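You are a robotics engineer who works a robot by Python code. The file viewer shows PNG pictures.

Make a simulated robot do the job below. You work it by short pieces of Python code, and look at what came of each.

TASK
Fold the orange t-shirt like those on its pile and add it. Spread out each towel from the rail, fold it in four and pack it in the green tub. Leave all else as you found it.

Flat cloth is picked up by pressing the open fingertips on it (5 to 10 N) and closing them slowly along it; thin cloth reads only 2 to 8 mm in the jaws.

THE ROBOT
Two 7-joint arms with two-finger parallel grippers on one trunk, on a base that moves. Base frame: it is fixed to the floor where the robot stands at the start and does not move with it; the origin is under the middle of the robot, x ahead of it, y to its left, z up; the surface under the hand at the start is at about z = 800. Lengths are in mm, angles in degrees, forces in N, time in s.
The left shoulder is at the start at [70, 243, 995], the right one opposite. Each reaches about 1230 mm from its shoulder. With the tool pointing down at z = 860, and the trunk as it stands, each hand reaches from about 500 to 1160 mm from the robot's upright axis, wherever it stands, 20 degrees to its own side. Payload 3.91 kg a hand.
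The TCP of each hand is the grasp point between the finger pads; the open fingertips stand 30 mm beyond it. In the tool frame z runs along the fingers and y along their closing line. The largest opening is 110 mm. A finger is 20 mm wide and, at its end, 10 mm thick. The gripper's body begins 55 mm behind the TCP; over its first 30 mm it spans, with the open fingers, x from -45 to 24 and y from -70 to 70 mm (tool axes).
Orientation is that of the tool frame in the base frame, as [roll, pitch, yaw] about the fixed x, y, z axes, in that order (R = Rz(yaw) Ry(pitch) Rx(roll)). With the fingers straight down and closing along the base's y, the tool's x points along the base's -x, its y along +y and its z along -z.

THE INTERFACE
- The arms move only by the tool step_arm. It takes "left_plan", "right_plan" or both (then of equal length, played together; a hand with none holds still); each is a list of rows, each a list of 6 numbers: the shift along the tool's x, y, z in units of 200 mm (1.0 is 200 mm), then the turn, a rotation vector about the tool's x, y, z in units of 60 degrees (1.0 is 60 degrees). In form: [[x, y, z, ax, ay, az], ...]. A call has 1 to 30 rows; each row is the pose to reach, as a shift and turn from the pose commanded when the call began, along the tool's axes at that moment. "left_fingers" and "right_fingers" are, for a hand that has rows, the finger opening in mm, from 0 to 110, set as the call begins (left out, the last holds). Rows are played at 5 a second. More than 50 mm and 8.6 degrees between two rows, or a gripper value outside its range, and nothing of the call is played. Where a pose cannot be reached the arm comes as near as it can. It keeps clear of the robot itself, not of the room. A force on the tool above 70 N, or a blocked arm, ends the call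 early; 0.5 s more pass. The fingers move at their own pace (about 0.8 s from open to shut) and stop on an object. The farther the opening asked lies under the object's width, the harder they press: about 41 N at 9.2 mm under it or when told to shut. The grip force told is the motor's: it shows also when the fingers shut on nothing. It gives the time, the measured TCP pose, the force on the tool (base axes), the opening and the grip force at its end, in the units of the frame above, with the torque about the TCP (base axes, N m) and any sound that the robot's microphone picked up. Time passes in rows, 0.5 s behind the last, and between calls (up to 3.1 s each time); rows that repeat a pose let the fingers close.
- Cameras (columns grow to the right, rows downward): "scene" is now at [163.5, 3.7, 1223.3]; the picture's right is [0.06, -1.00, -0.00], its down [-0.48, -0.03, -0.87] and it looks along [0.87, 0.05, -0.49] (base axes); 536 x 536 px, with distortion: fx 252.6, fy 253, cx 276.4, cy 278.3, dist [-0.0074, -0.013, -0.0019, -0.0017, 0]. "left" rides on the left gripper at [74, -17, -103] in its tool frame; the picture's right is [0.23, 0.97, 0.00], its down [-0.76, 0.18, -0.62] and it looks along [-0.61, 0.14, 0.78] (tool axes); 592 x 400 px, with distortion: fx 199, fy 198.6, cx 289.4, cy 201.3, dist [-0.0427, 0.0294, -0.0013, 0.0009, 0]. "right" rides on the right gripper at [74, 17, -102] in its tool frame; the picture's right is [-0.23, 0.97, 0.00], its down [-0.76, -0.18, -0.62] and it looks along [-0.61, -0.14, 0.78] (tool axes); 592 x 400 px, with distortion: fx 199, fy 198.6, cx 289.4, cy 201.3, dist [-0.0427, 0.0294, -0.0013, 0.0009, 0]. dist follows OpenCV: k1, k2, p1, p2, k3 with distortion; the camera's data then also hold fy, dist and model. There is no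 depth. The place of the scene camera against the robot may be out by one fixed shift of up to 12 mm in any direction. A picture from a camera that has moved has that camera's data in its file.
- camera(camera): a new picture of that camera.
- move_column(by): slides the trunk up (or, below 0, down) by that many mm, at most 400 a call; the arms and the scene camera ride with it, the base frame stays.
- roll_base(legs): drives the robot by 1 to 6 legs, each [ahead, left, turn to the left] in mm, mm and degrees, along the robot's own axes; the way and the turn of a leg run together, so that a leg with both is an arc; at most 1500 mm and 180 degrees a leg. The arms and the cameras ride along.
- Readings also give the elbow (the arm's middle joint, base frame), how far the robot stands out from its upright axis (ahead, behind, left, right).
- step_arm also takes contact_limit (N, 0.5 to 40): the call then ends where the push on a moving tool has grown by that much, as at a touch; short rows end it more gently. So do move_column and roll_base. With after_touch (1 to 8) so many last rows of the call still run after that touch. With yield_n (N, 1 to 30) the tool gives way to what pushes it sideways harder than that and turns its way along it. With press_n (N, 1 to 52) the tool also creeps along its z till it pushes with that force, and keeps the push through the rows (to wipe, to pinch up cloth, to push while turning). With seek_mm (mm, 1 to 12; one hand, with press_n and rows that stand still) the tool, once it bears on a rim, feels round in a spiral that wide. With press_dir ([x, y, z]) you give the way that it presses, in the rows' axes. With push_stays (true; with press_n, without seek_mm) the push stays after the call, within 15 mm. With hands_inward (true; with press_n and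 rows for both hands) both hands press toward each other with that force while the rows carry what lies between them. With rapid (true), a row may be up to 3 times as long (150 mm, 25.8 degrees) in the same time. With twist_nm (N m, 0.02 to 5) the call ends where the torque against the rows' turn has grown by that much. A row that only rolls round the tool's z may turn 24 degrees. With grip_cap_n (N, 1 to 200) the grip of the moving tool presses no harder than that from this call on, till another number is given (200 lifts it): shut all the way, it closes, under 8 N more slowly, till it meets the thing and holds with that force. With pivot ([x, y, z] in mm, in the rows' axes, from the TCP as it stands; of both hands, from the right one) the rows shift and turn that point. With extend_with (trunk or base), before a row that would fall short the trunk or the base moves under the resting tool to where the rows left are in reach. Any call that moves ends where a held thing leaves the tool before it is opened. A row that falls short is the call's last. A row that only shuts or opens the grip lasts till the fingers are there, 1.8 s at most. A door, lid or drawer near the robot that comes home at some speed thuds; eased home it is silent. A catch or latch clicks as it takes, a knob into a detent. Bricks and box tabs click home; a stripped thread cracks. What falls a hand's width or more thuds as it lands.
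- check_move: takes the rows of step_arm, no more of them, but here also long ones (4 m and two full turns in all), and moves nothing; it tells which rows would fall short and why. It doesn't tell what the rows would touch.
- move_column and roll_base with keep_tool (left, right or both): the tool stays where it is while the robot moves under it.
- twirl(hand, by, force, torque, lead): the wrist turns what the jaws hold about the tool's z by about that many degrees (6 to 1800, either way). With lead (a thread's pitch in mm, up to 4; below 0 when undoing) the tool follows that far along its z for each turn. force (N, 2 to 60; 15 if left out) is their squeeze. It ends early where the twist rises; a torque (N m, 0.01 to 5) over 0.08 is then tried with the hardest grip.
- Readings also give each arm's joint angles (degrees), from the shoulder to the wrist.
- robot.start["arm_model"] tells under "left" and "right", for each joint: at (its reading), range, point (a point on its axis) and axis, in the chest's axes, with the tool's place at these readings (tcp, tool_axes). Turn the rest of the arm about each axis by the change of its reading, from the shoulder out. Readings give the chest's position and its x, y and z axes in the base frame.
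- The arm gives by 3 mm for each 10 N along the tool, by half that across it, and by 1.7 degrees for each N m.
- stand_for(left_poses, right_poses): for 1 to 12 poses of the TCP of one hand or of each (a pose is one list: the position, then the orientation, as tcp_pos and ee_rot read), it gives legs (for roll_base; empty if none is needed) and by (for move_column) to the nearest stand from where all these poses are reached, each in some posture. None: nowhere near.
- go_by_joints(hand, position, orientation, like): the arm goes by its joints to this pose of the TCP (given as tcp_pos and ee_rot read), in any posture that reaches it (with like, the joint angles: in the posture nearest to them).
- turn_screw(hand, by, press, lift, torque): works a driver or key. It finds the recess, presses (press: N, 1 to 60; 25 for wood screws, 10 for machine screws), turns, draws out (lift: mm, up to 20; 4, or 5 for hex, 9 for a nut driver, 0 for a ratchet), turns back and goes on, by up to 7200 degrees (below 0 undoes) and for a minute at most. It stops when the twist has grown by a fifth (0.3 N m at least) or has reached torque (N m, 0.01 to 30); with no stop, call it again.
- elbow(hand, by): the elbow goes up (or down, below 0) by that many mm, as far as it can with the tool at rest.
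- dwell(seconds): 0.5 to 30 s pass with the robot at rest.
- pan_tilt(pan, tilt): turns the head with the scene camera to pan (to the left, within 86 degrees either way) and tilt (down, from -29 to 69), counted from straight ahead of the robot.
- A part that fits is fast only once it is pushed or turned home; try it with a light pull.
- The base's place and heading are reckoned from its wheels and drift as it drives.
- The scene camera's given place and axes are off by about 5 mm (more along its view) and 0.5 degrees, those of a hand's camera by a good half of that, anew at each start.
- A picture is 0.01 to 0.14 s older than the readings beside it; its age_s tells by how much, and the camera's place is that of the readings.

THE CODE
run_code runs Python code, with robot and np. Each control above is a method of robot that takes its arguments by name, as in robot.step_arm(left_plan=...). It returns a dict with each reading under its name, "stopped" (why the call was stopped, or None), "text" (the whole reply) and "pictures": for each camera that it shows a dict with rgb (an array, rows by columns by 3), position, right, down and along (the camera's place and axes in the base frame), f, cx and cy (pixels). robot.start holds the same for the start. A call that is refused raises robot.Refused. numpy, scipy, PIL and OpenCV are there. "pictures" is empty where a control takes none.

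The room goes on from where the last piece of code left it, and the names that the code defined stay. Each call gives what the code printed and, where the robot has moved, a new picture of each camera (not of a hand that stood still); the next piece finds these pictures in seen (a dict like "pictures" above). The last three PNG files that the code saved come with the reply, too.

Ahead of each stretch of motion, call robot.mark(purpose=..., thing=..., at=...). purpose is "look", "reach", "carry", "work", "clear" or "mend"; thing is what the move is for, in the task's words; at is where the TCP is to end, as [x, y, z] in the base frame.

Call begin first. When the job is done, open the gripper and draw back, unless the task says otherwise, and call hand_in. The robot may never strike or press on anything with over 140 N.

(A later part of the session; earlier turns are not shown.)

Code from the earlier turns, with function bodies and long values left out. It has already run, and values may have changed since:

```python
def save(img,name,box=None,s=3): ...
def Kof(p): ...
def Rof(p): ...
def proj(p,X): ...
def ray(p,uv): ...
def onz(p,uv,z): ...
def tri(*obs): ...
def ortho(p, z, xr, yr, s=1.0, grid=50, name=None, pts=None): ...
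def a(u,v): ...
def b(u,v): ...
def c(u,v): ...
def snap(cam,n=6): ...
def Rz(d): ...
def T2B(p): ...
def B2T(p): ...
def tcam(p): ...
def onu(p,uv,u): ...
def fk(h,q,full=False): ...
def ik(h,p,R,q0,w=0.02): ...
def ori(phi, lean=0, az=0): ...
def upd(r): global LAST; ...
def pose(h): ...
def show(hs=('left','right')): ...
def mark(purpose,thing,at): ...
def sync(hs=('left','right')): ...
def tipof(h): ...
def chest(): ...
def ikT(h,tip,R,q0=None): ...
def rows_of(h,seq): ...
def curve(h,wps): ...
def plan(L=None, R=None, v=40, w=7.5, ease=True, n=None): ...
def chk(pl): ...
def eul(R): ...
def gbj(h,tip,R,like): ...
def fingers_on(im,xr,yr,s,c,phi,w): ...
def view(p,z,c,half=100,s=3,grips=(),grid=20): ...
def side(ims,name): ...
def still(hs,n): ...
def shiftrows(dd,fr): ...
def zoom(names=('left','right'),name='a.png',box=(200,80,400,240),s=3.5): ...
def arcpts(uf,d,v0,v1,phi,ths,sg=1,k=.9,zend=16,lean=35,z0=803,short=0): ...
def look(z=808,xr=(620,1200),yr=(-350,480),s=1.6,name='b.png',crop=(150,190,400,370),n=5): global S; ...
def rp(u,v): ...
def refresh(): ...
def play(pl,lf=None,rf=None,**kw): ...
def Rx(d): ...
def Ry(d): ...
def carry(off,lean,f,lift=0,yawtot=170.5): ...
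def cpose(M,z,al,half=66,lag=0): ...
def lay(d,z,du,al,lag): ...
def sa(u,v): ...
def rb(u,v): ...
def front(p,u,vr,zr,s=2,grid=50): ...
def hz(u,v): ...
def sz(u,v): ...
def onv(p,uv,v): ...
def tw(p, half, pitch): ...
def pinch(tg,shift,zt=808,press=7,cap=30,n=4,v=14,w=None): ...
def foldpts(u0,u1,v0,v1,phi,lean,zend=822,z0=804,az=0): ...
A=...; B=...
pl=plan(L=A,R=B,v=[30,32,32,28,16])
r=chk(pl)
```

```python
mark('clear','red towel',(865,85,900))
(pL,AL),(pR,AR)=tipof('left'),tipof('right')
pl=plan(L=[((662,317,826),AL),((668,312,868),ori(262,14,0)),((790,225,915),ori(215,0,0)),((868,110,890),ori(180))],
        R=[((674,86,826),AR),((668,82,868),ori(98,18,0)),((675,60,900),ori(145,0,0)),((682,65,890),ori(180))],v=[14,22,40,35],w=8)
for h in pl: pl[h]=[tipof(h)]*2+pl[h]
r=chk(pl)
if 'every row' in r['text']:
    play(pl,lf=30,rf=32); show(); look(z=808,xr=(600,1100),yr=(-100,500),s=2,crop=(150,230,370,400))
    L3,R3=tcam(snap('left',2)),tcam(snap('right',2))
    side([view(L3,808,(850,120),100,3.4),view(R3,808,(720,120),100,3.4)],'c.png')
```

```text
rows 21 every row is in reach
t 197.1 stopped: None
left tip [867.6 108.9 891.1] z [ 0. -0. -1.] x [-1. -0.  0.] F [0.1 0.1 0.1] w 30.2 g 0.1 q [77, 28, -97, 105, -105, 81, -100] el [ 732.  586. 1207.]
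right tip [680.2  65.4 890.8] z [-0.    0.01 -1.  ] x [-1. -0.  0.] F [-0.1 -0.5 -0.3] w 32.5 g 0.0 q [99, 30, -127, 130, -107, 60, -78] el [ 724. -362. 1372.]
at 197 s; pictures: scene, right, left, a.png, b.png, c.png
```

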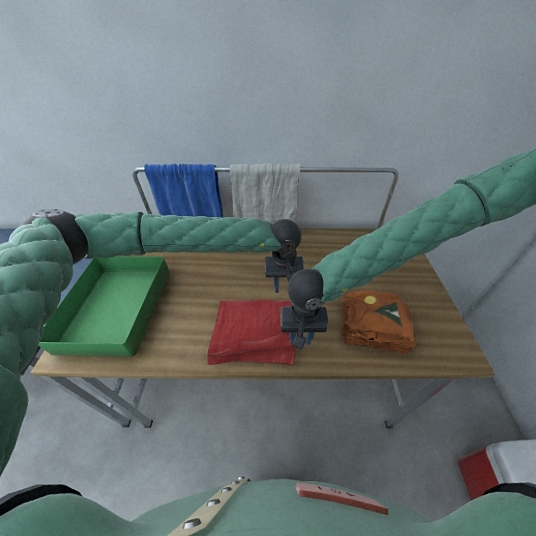

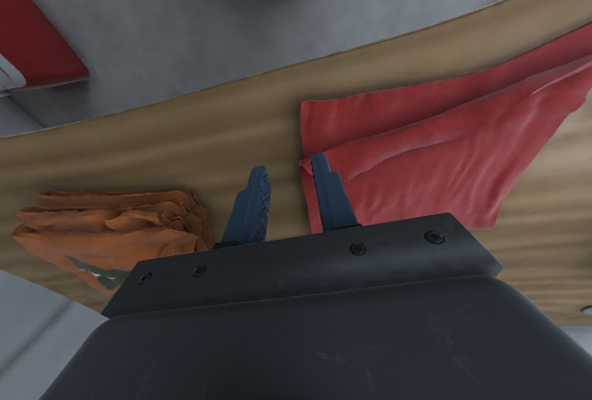

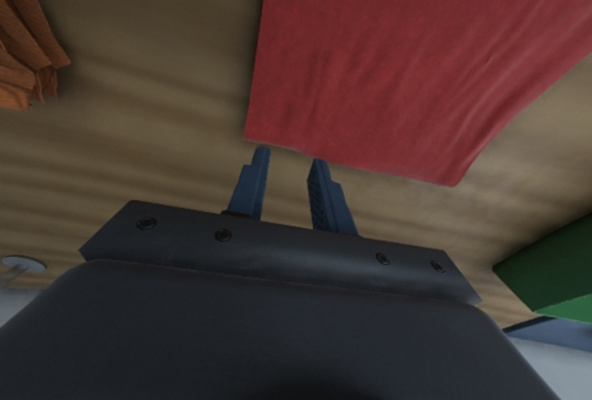

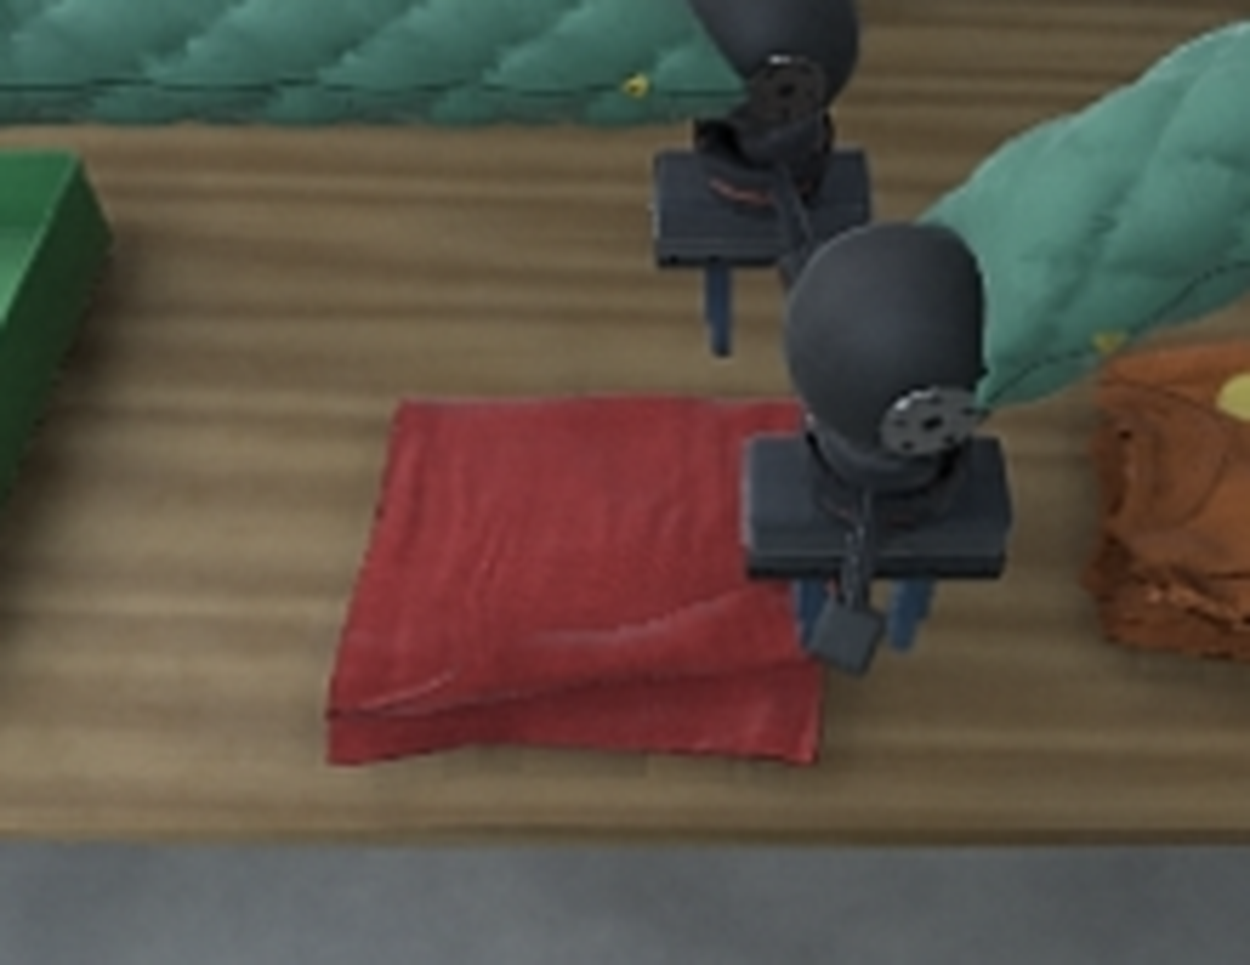

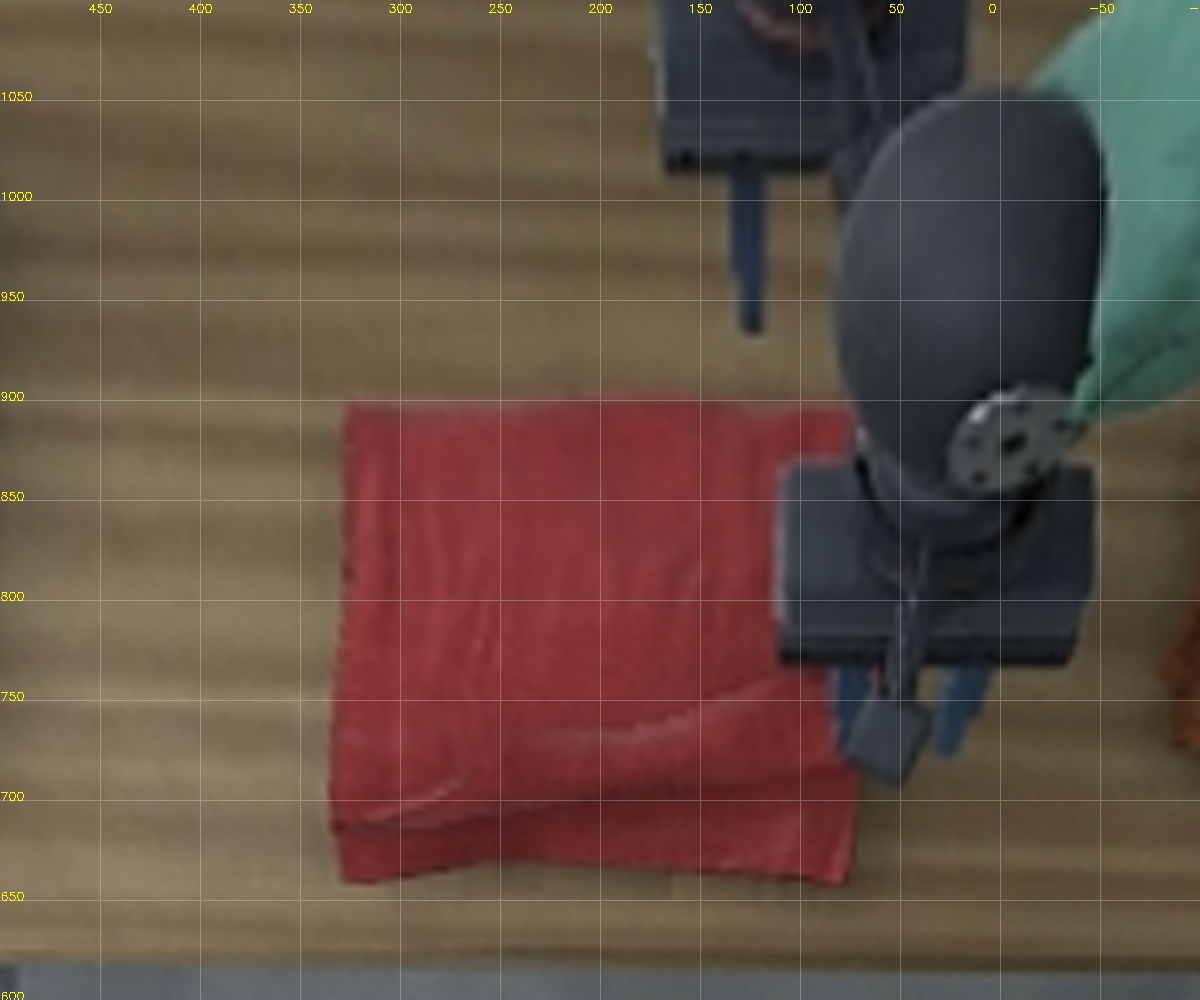

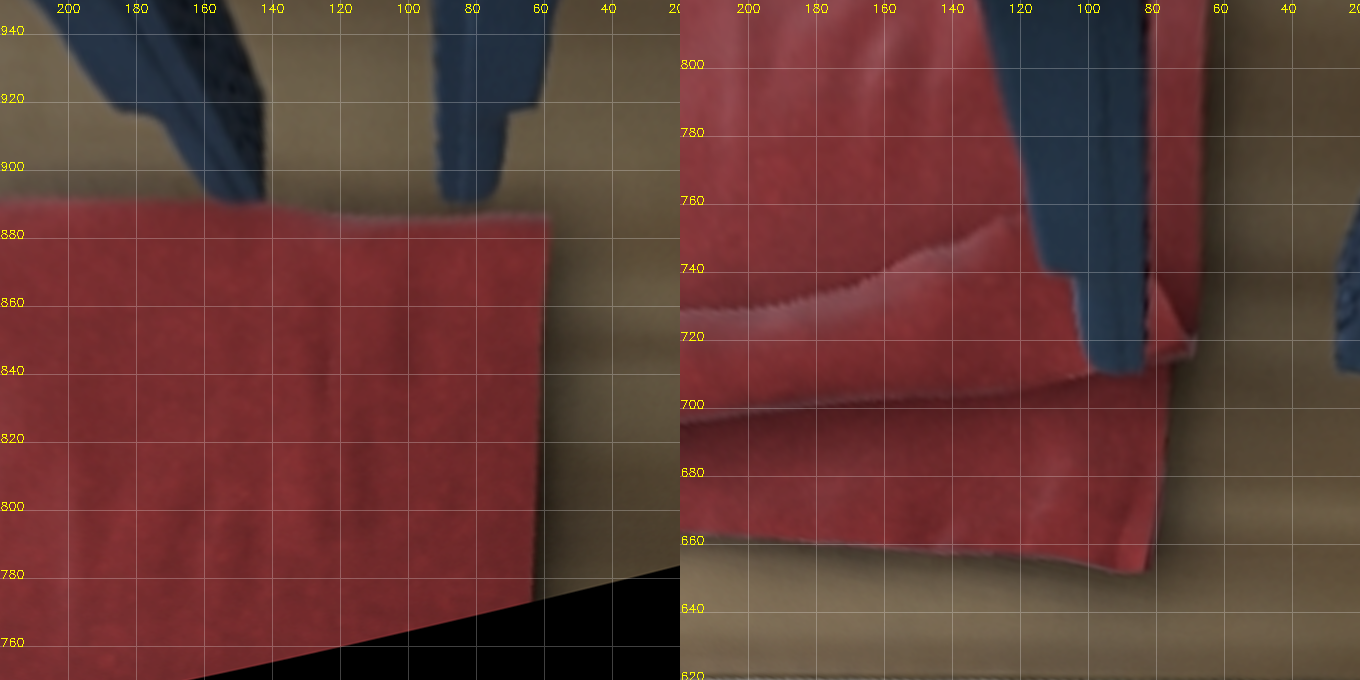

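```python
mark('mend','red towel',(655,152,840))
V=ori(180)
pl=plan(L=[((935,95,890),V)]*5,R=[((775,148,850),V),((778,150,811),V),((720,150,809),V),((660,152,809),V),((650,152,830),V)],v=[35,18,16,16,14])
r=chk(pl)
if 'every row' in r['text']:
    play(pl,rf=106,lf=46); show(); look(z=808,xr=(600,1100),yr=(-100,500),s=2,crop=(150,230,370,400))
```

```text
rows 17 every row is in reach
t 200.8 stopped: None
left tip [934.   95.3 891.1] z [-0. -0. -1.] x [-1. -0.  0.] F [-0.2  0.3  0.1] w 46.2 g 0.1 q [78, 24, -96, 95, -103, 80, -107] el [ 744.  555. 1210.]
right tip [648.2 152.4 831.6] z [-0.  0. -1.] x [-1. -0. -0.] F [-0.1 -0.  -0.3] w 105.7 g 0.1 q [91, 19, -126, 126, -112, 61, -68] el [ 766. -261. 1310.]
at 201 s; pictures: scene, right, left, a.png, b.png
```

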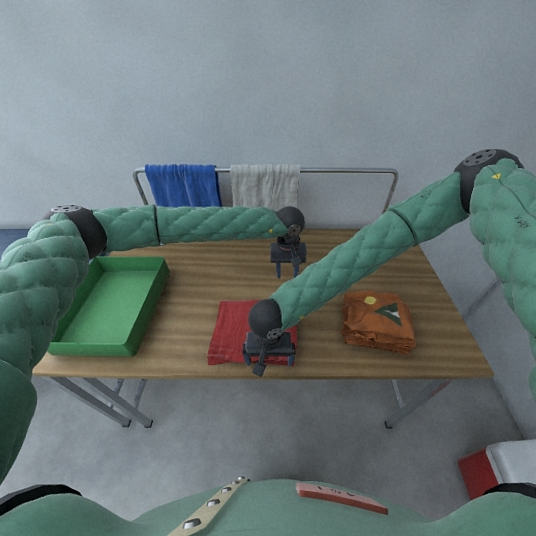

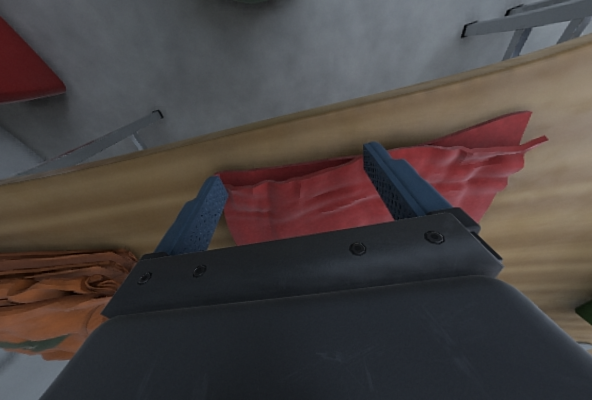

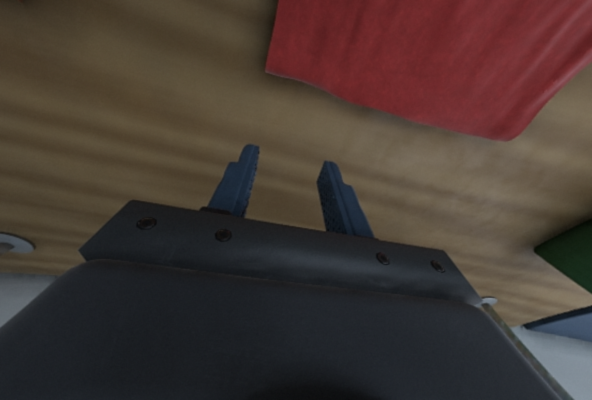

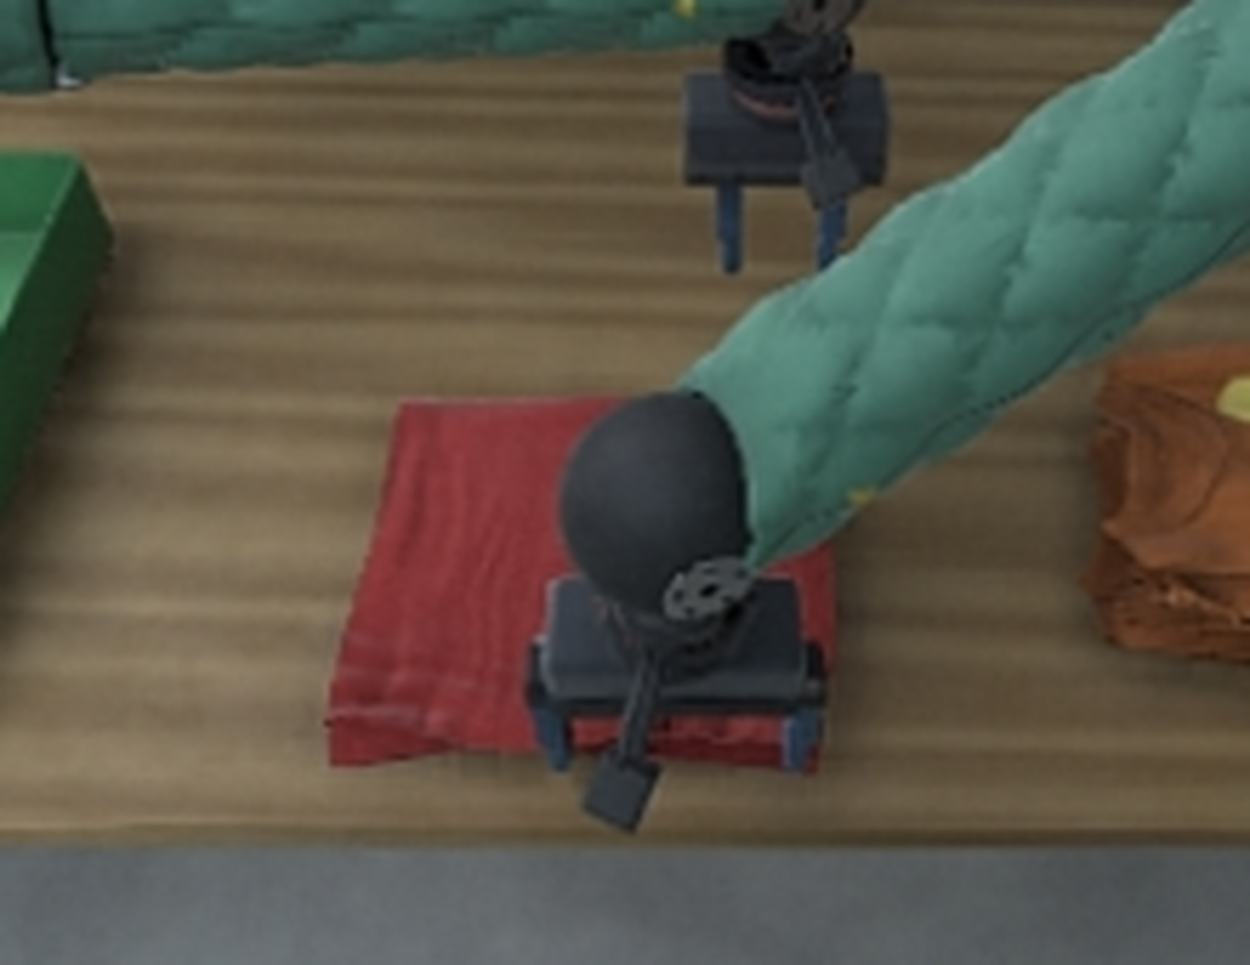

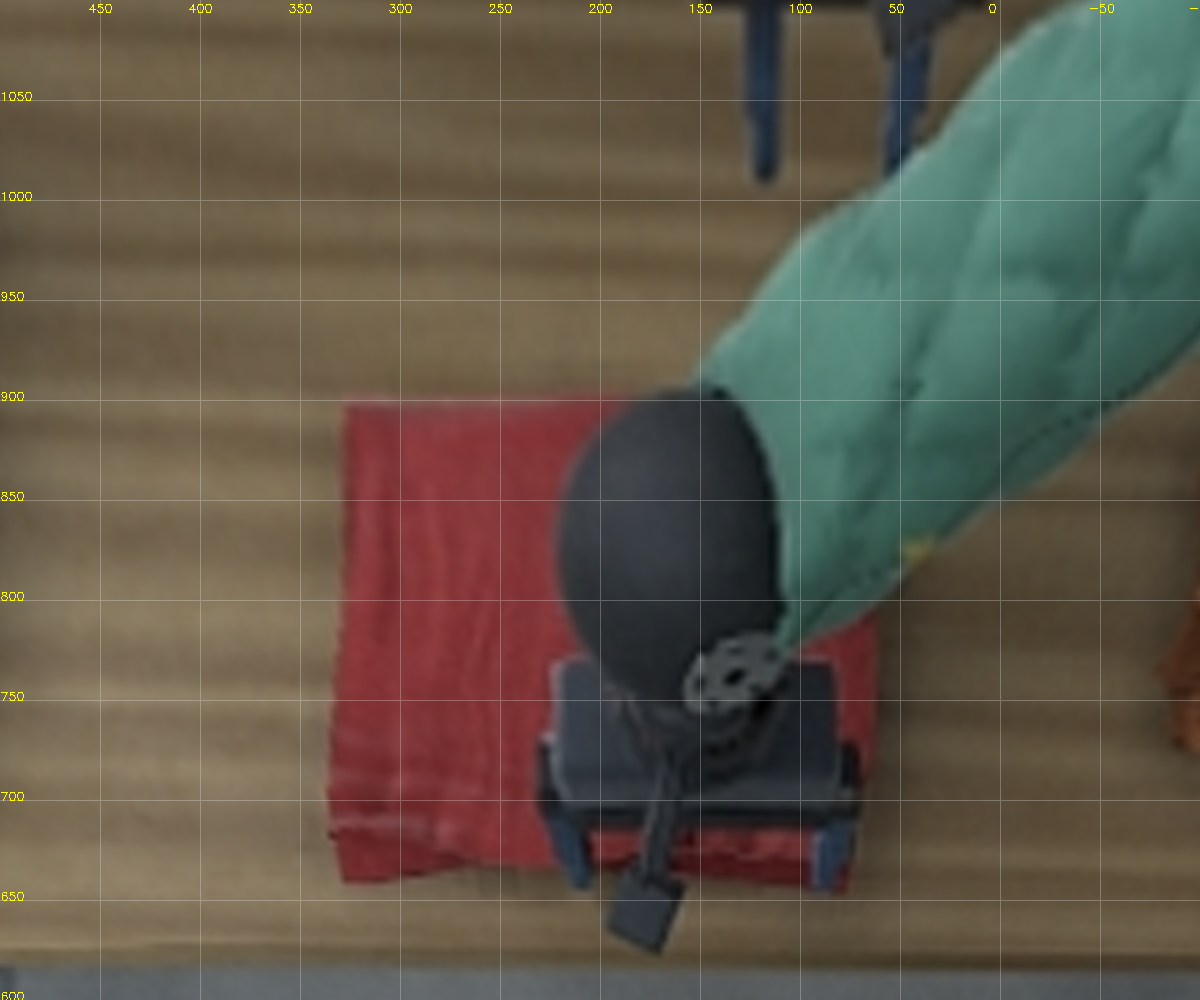

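```python
mark('reach','red towel',(870,80,834))
pl=plan(L=[((890,84,862),V),((871,80,838),V)],R=[((668,115,845),V),((686,93,838),V)],v=22)
play(pl,rf=46,lf=44); show()
L3,R3=tcam(snap('left',2)),tcam(snap('right',2))
side([view(L3,806,(850,100),70,4.8,[((871,80),180,44)]),view(R3,806,(700,110),70,4.8,[((686,93),180,46)])],'a.png')
```

```text
t 202.7 stopped: None
left tip [870.2  79.4 838.5] z [-0. -0. -1.] x [-1. -0.  0.] F [0.1 0.3 0.1] w 43.2 g 0.1 q [74, 24, -98, 100, -108, 78, -100] el [ 737.  553. 1177.]
right tip [684.2  92.9 839.1] z [ 0.  0. -1.] x [-1. -0. -0.] F [-0.3 -0.3 -0.6] w 49.6 g 0.1 q [94, 26, -128, 126, -111, 59, -75] el [ 744. -323. 1335.]
at 203 s; pictures: scene, right, left, a.png
```

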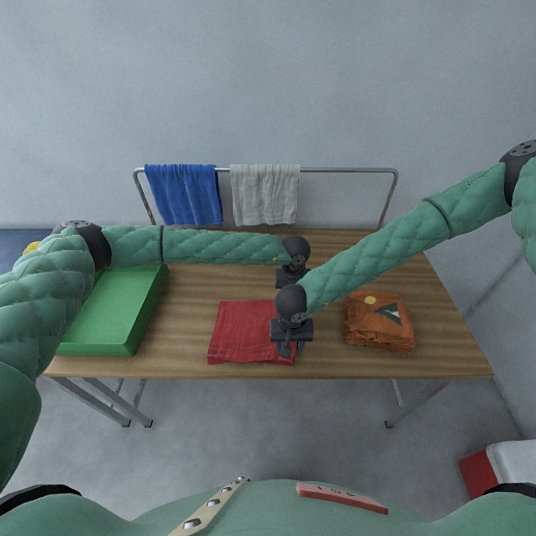

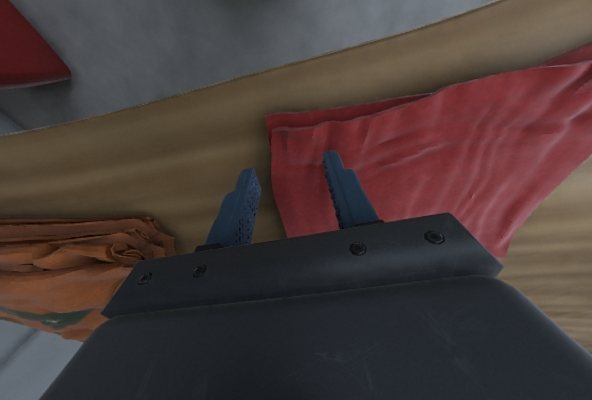

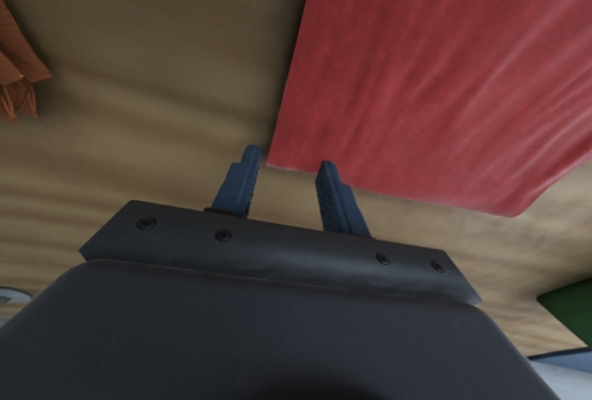

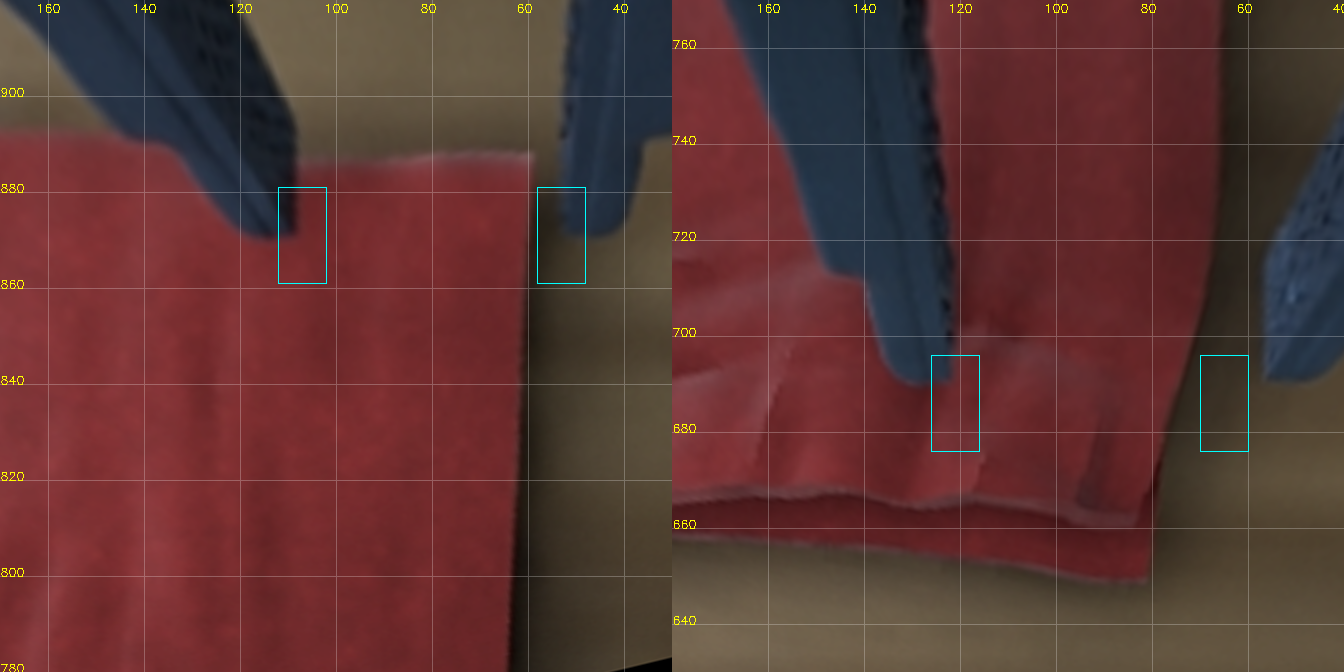

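```python
def pinch2(tg,shift,zt=810,press=10,w=(None,None),v=14):
    hs=tuple(tg)
    pl=plan(L=[((*tg['left'][:2],zt),tg['left'][2])] if 'left' in tg else None,R=[((*tg['right'][:2],zt),tg['right'][2])] if 'right' in tg else None,v=v)
    play(pl,lf=w[0],rf=w[1])
    play(still(hs,4),press_n=press); show(hs)
    f=dict(lf=0 if 'left' in tg else None,rf=0 if 'right' in tg else None)
    play(shiftrows({h:np.array(s)*.75 for h,s in shift.items()},[.15,.3,.45,.6,.75,.9,1]),press_n=press,grip_cap_n=7.5,**f); show(hs)
    play(shiftrows({h:np.array(s)*.25 for h,s in shift.items()},[.6,1,1,1]),press_n=press-2,grip_cap_n=30,**f); show(hs)
V2=ori(180,2,90)
mark('work','red towel',(870,92,834))
pinch2({'left':(871,80,V2),'right':(686,95,V2)},{'left':(0,13,0),'right':(0,14,0)},w=(42,46))
zoom()
```

```text
t 205.1 stopped: None
left tip [870.2  79.8 804.8] z [ 0.    0.04 -1.  ] x [-1.   -0.01 -0.  ] F [-1.7 -0.6  8.3] w 43.2 g 0.0 q [73, 22, -100, 98, -110, 78, -100] el [ 738.  539. 1162.]
right tip [684.2  95.8 803.9] z [-0.    0.04 -1.  ] x [-1. -0.  0.] F [ 0.7 -0.8  9.5] w 45.5 g 0.0 q [90, 27, -128, 124, -114, 57, -76] el [ 740. -332. 1294.]
t 207.4 stopped: None
left tip [870.9  90.3 805.1] z [-0.    0.04 -1.  ] x [-1.  0.  0.] F [-2.8  2.1 11.1] w 14.4 g 6.2 q [73, 23, -100, 98, -109, 78, -101] el [ 735.  547. 1164.]
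right tip [684.3 107.6 804. ] z [-0.    0.04 -1.  ] x [-1.   -0.01  0.  ] F [ 0.  -0.1 10.9] w 17.5 g 5.3 q [89, 26, -127, 123, -114, 58, -76] el [ 743. -323. 1291.]
t 208.6 stopped: None
left tip [870.7  91.8 805.7] z [-0.    0.04 -1.  ] x [-1.  0.  0.] F [-1.8 -2.2  7.6] w 10.7 g 24.6 q [73, 24, -100, 98, -109, 78, -101] el [ 734.  551. 1164.]
right tip [684.9 108.5 805.3] z [-0.    0.04 -1.  ] x [-1. -0.  0.] F [ 1.7 -3.3  8.1] w 10.9 g 21.7 q [89, 25, -127, 123, -114, 58, -76] el [ 745. -320. 1292.]
at 209 s; pictures: scene, right, left, a.png
```

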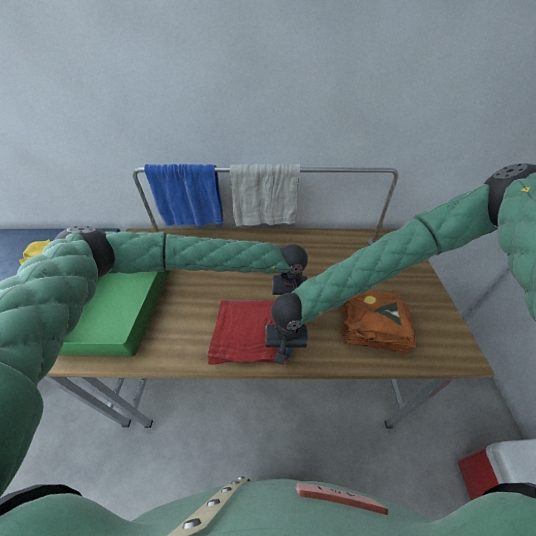

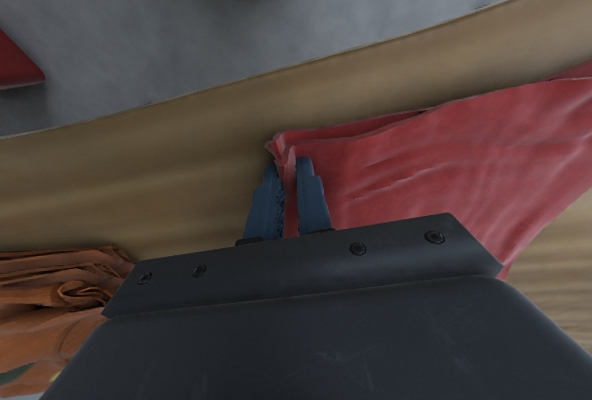

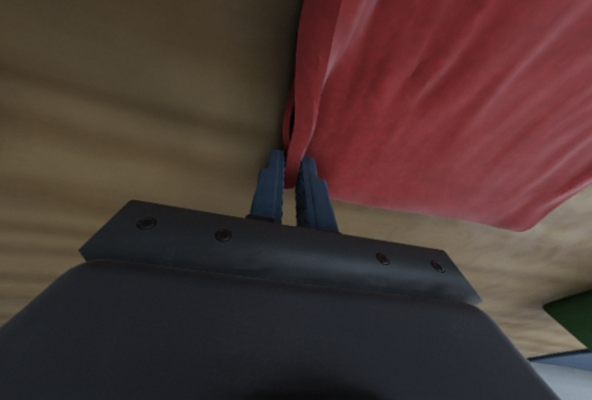

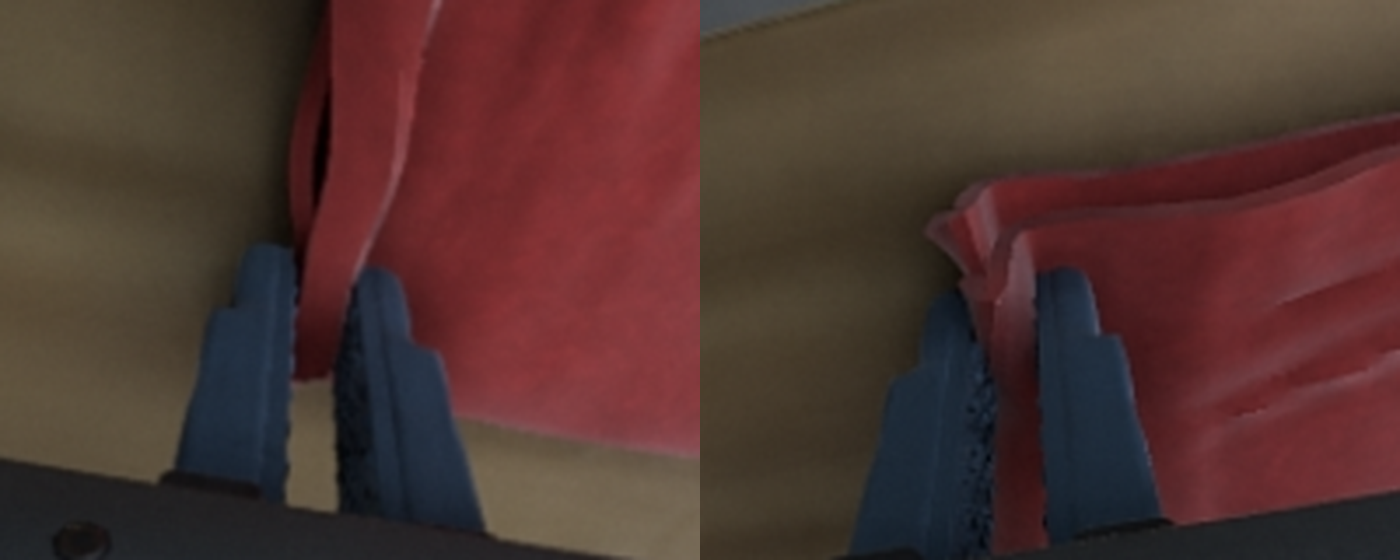

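```python
def foldv(v0,v1,u0,u1,lean,zend=827,z0=806):
    d=abs(v1-v0)/2; out=[]
    for f,hh,ln in [(.05,.2,0),(.17,.55,0),(.34,.86,.1),(.5,.95,.25),(.66,.82,.45),(.83,.48,.72),(.95,.16,.92),(1,0,1)]:
        out.append(((u0+(u1-u0)*min(1,2*f),v0+(v1-v0)*f,z0+hh*d+(zend-z0)*f*f),ori(180,lean*ln,270)))
    return out
mark('work','red towel',(873,285,854))
pl=plan(L=foldv(92,273,871,874,28),R=foldv(108,277,685,685,28),v=22)
r=chk(pl)
if 'every row' in r['text']:
    play(pl); show(); look(z=812,xr=(600,1000),yr=(0,500),s=2.4,crop=(160,250,330,390))
```

```text
rows 13 every row is in reach
t 211.7 stopped: None
left tip [873.1 275.8 825.1] z [-0.   -0.47 -0.88] x [-1.  0.  0.] F [-1.5  0.2  0.5] w 9.5 g 27.8 q [64, 51, -90, 106, -94, 53, -130] el [ 581.  766. 1162.]
right tip [684.7 279.2 824.7] z [-0.   -0.46 -0.89] x [-1.  0.  0.] F [ 1.5 -0.7 -0.3] w 9.1 g 24.3 q [90, -6, -124, 101, -89, 84, -73] el [ 779.  -28. 1300.]
at 212 s; pictures: scene, right, left, a.png, b.png
```

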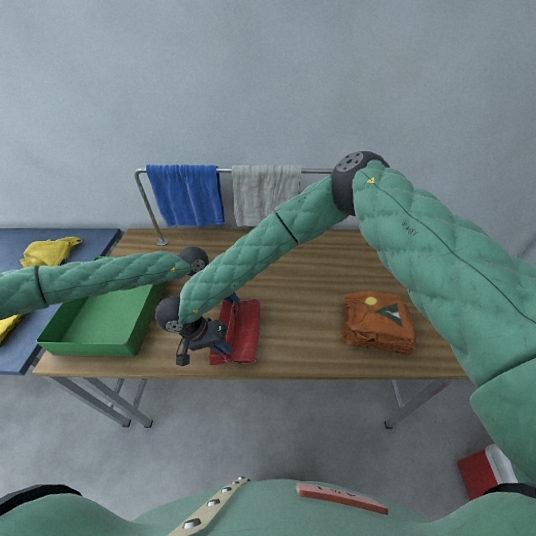

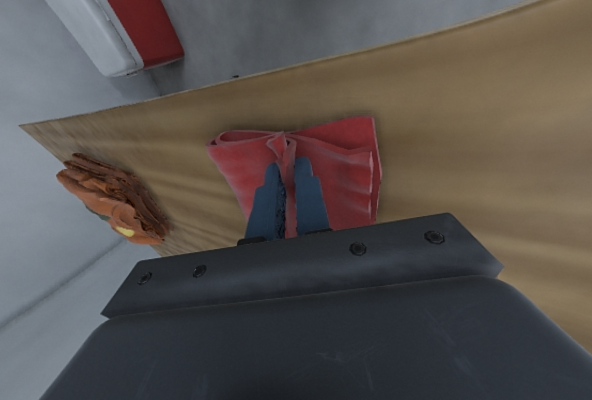

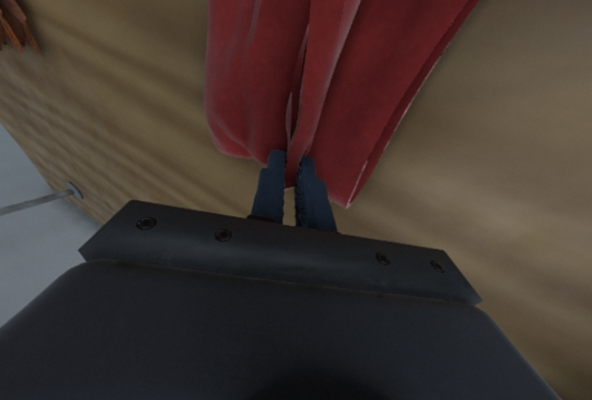

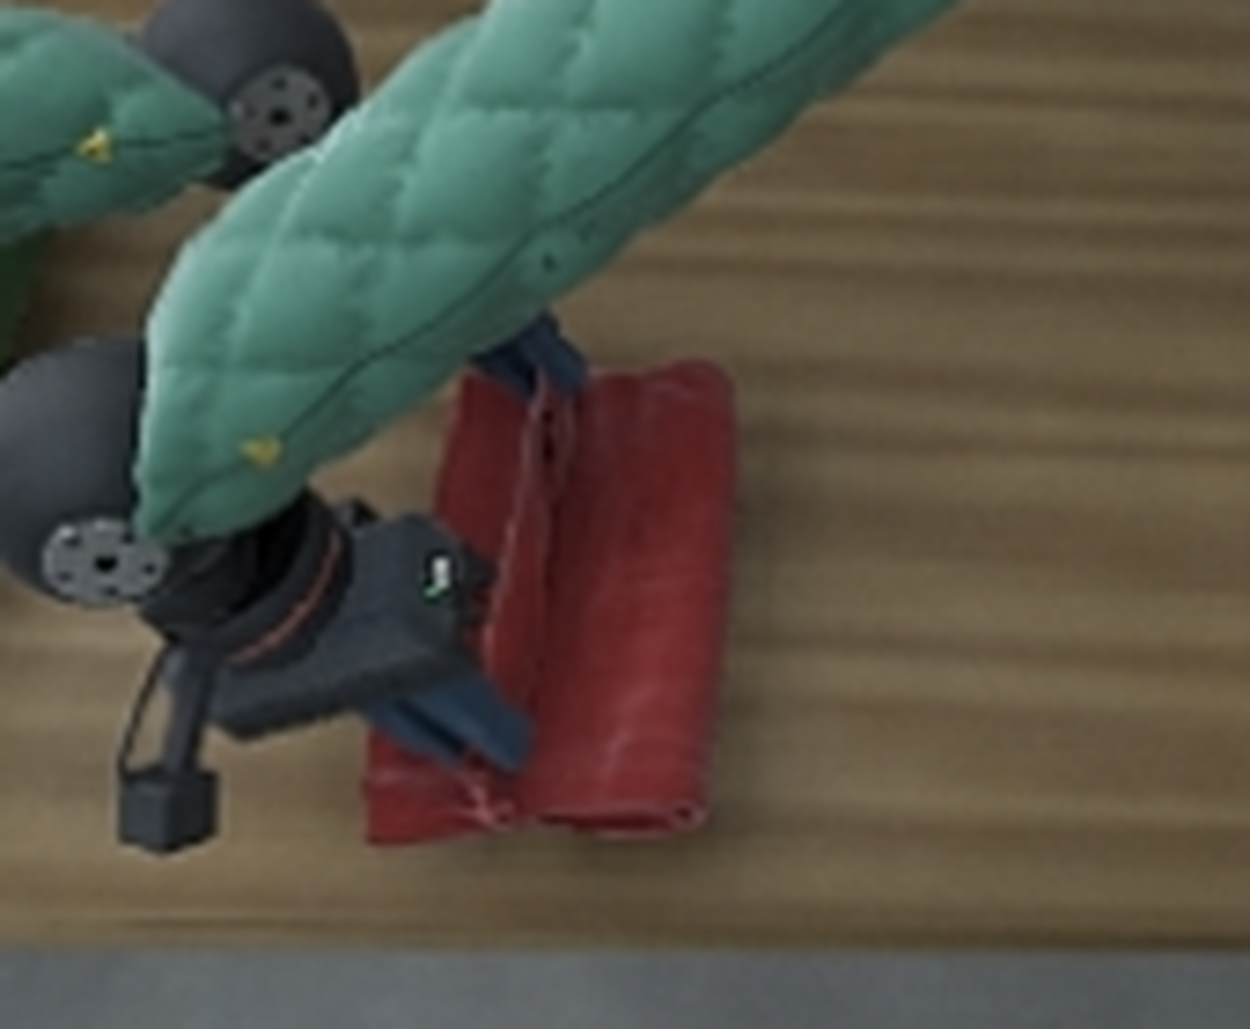

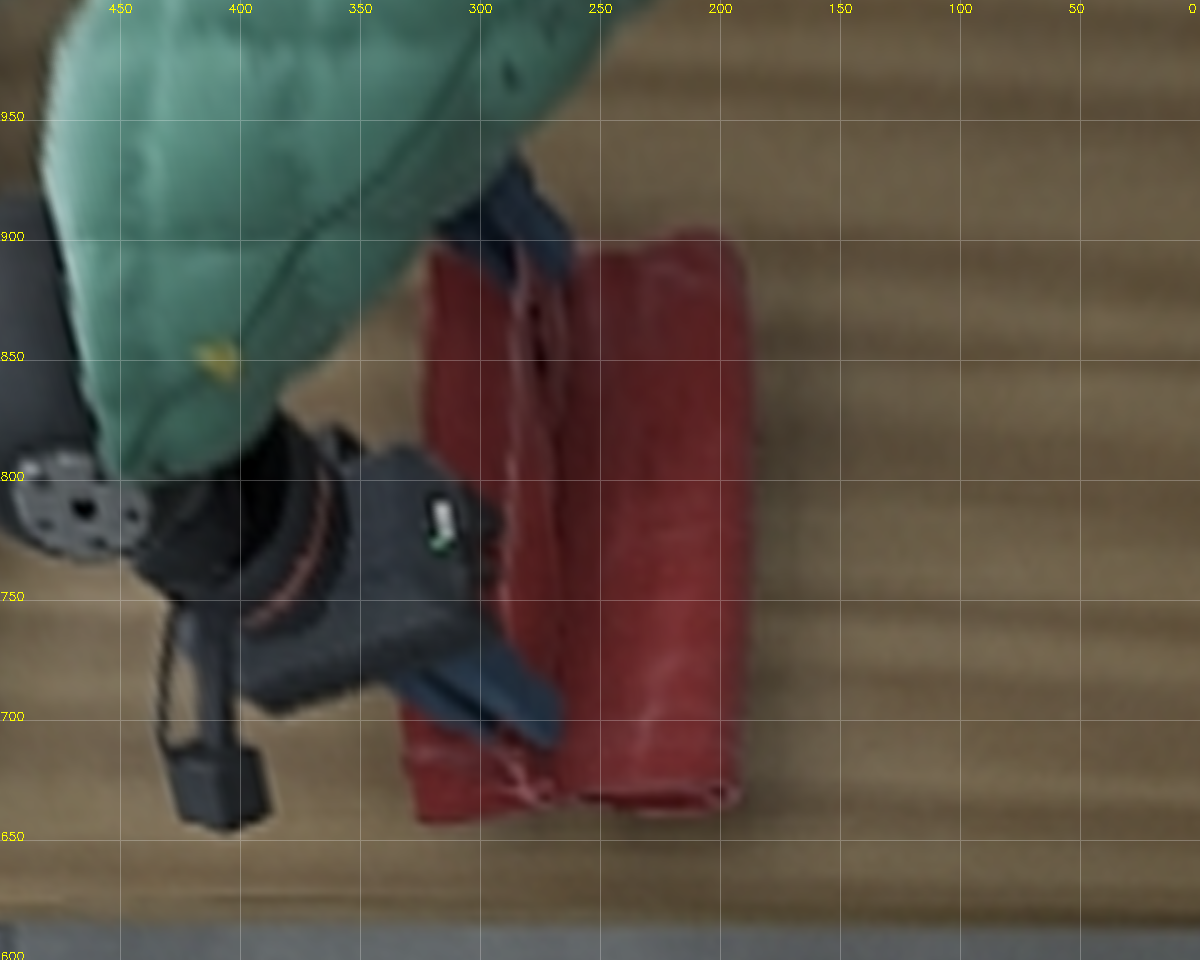

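```python
mark('clear','red towel',(900,330,905))
def iron(h,dv=72):
    p,R=tipof(h)
    return [((p[0],p[1]+18,824),ori(180,16,270)),((p[0],p[1]+42,819),ori(180,4,270)),((p[0],p[1]+dv,817),V),((p[0],p[1]+dv+12,845),V)]
pl=plan(L=iron('left')+[((905,335,885),ori(205))],R=iron('right')+[((665,335,885),ori(155))],v=[13,13,15,20,25])
for h in pl: pl[h]=[tipof(h)]*2+pl[h]
r=chk(pl)
play(pl,lf=30,rf=30); show(); look(z=812,xr=(600,1000),yr=(0,500),s=2.4,crop=(160,250,330,390))
L3,R3=tcam(snap('left',2)),tcam(snap('right',2))
side([view(L3,812,(830,260),110,3.1),view(R3,812,(730,260),110,3.1)],'c.png')
```

```text
rows 14 every row is in reach
t 215.9 stopped: None
left tip [904.3 335.6 882.5] z [-0. -0. -1.] x [-0.91 -0.42  0.  ] F [-0.1  0.4 -0.2] w 30.5 g 0.0 q [75, 47, -94, 107, -105, 79, -94] el [ 627.  742. 1217.]
right tip [664.9 335.  882.3] z [-0.  0. -1.] x [-0.91  0.42  0.  ] F [-0.5 -0.4 -0.7] w 30.1 g 0.0 q [89, 3, -114, 112, -101, 68, -44] el [ 786. -113. 1301.]
at 216 s; pictures: scene, right, left, a.png, b.png, c.png
```

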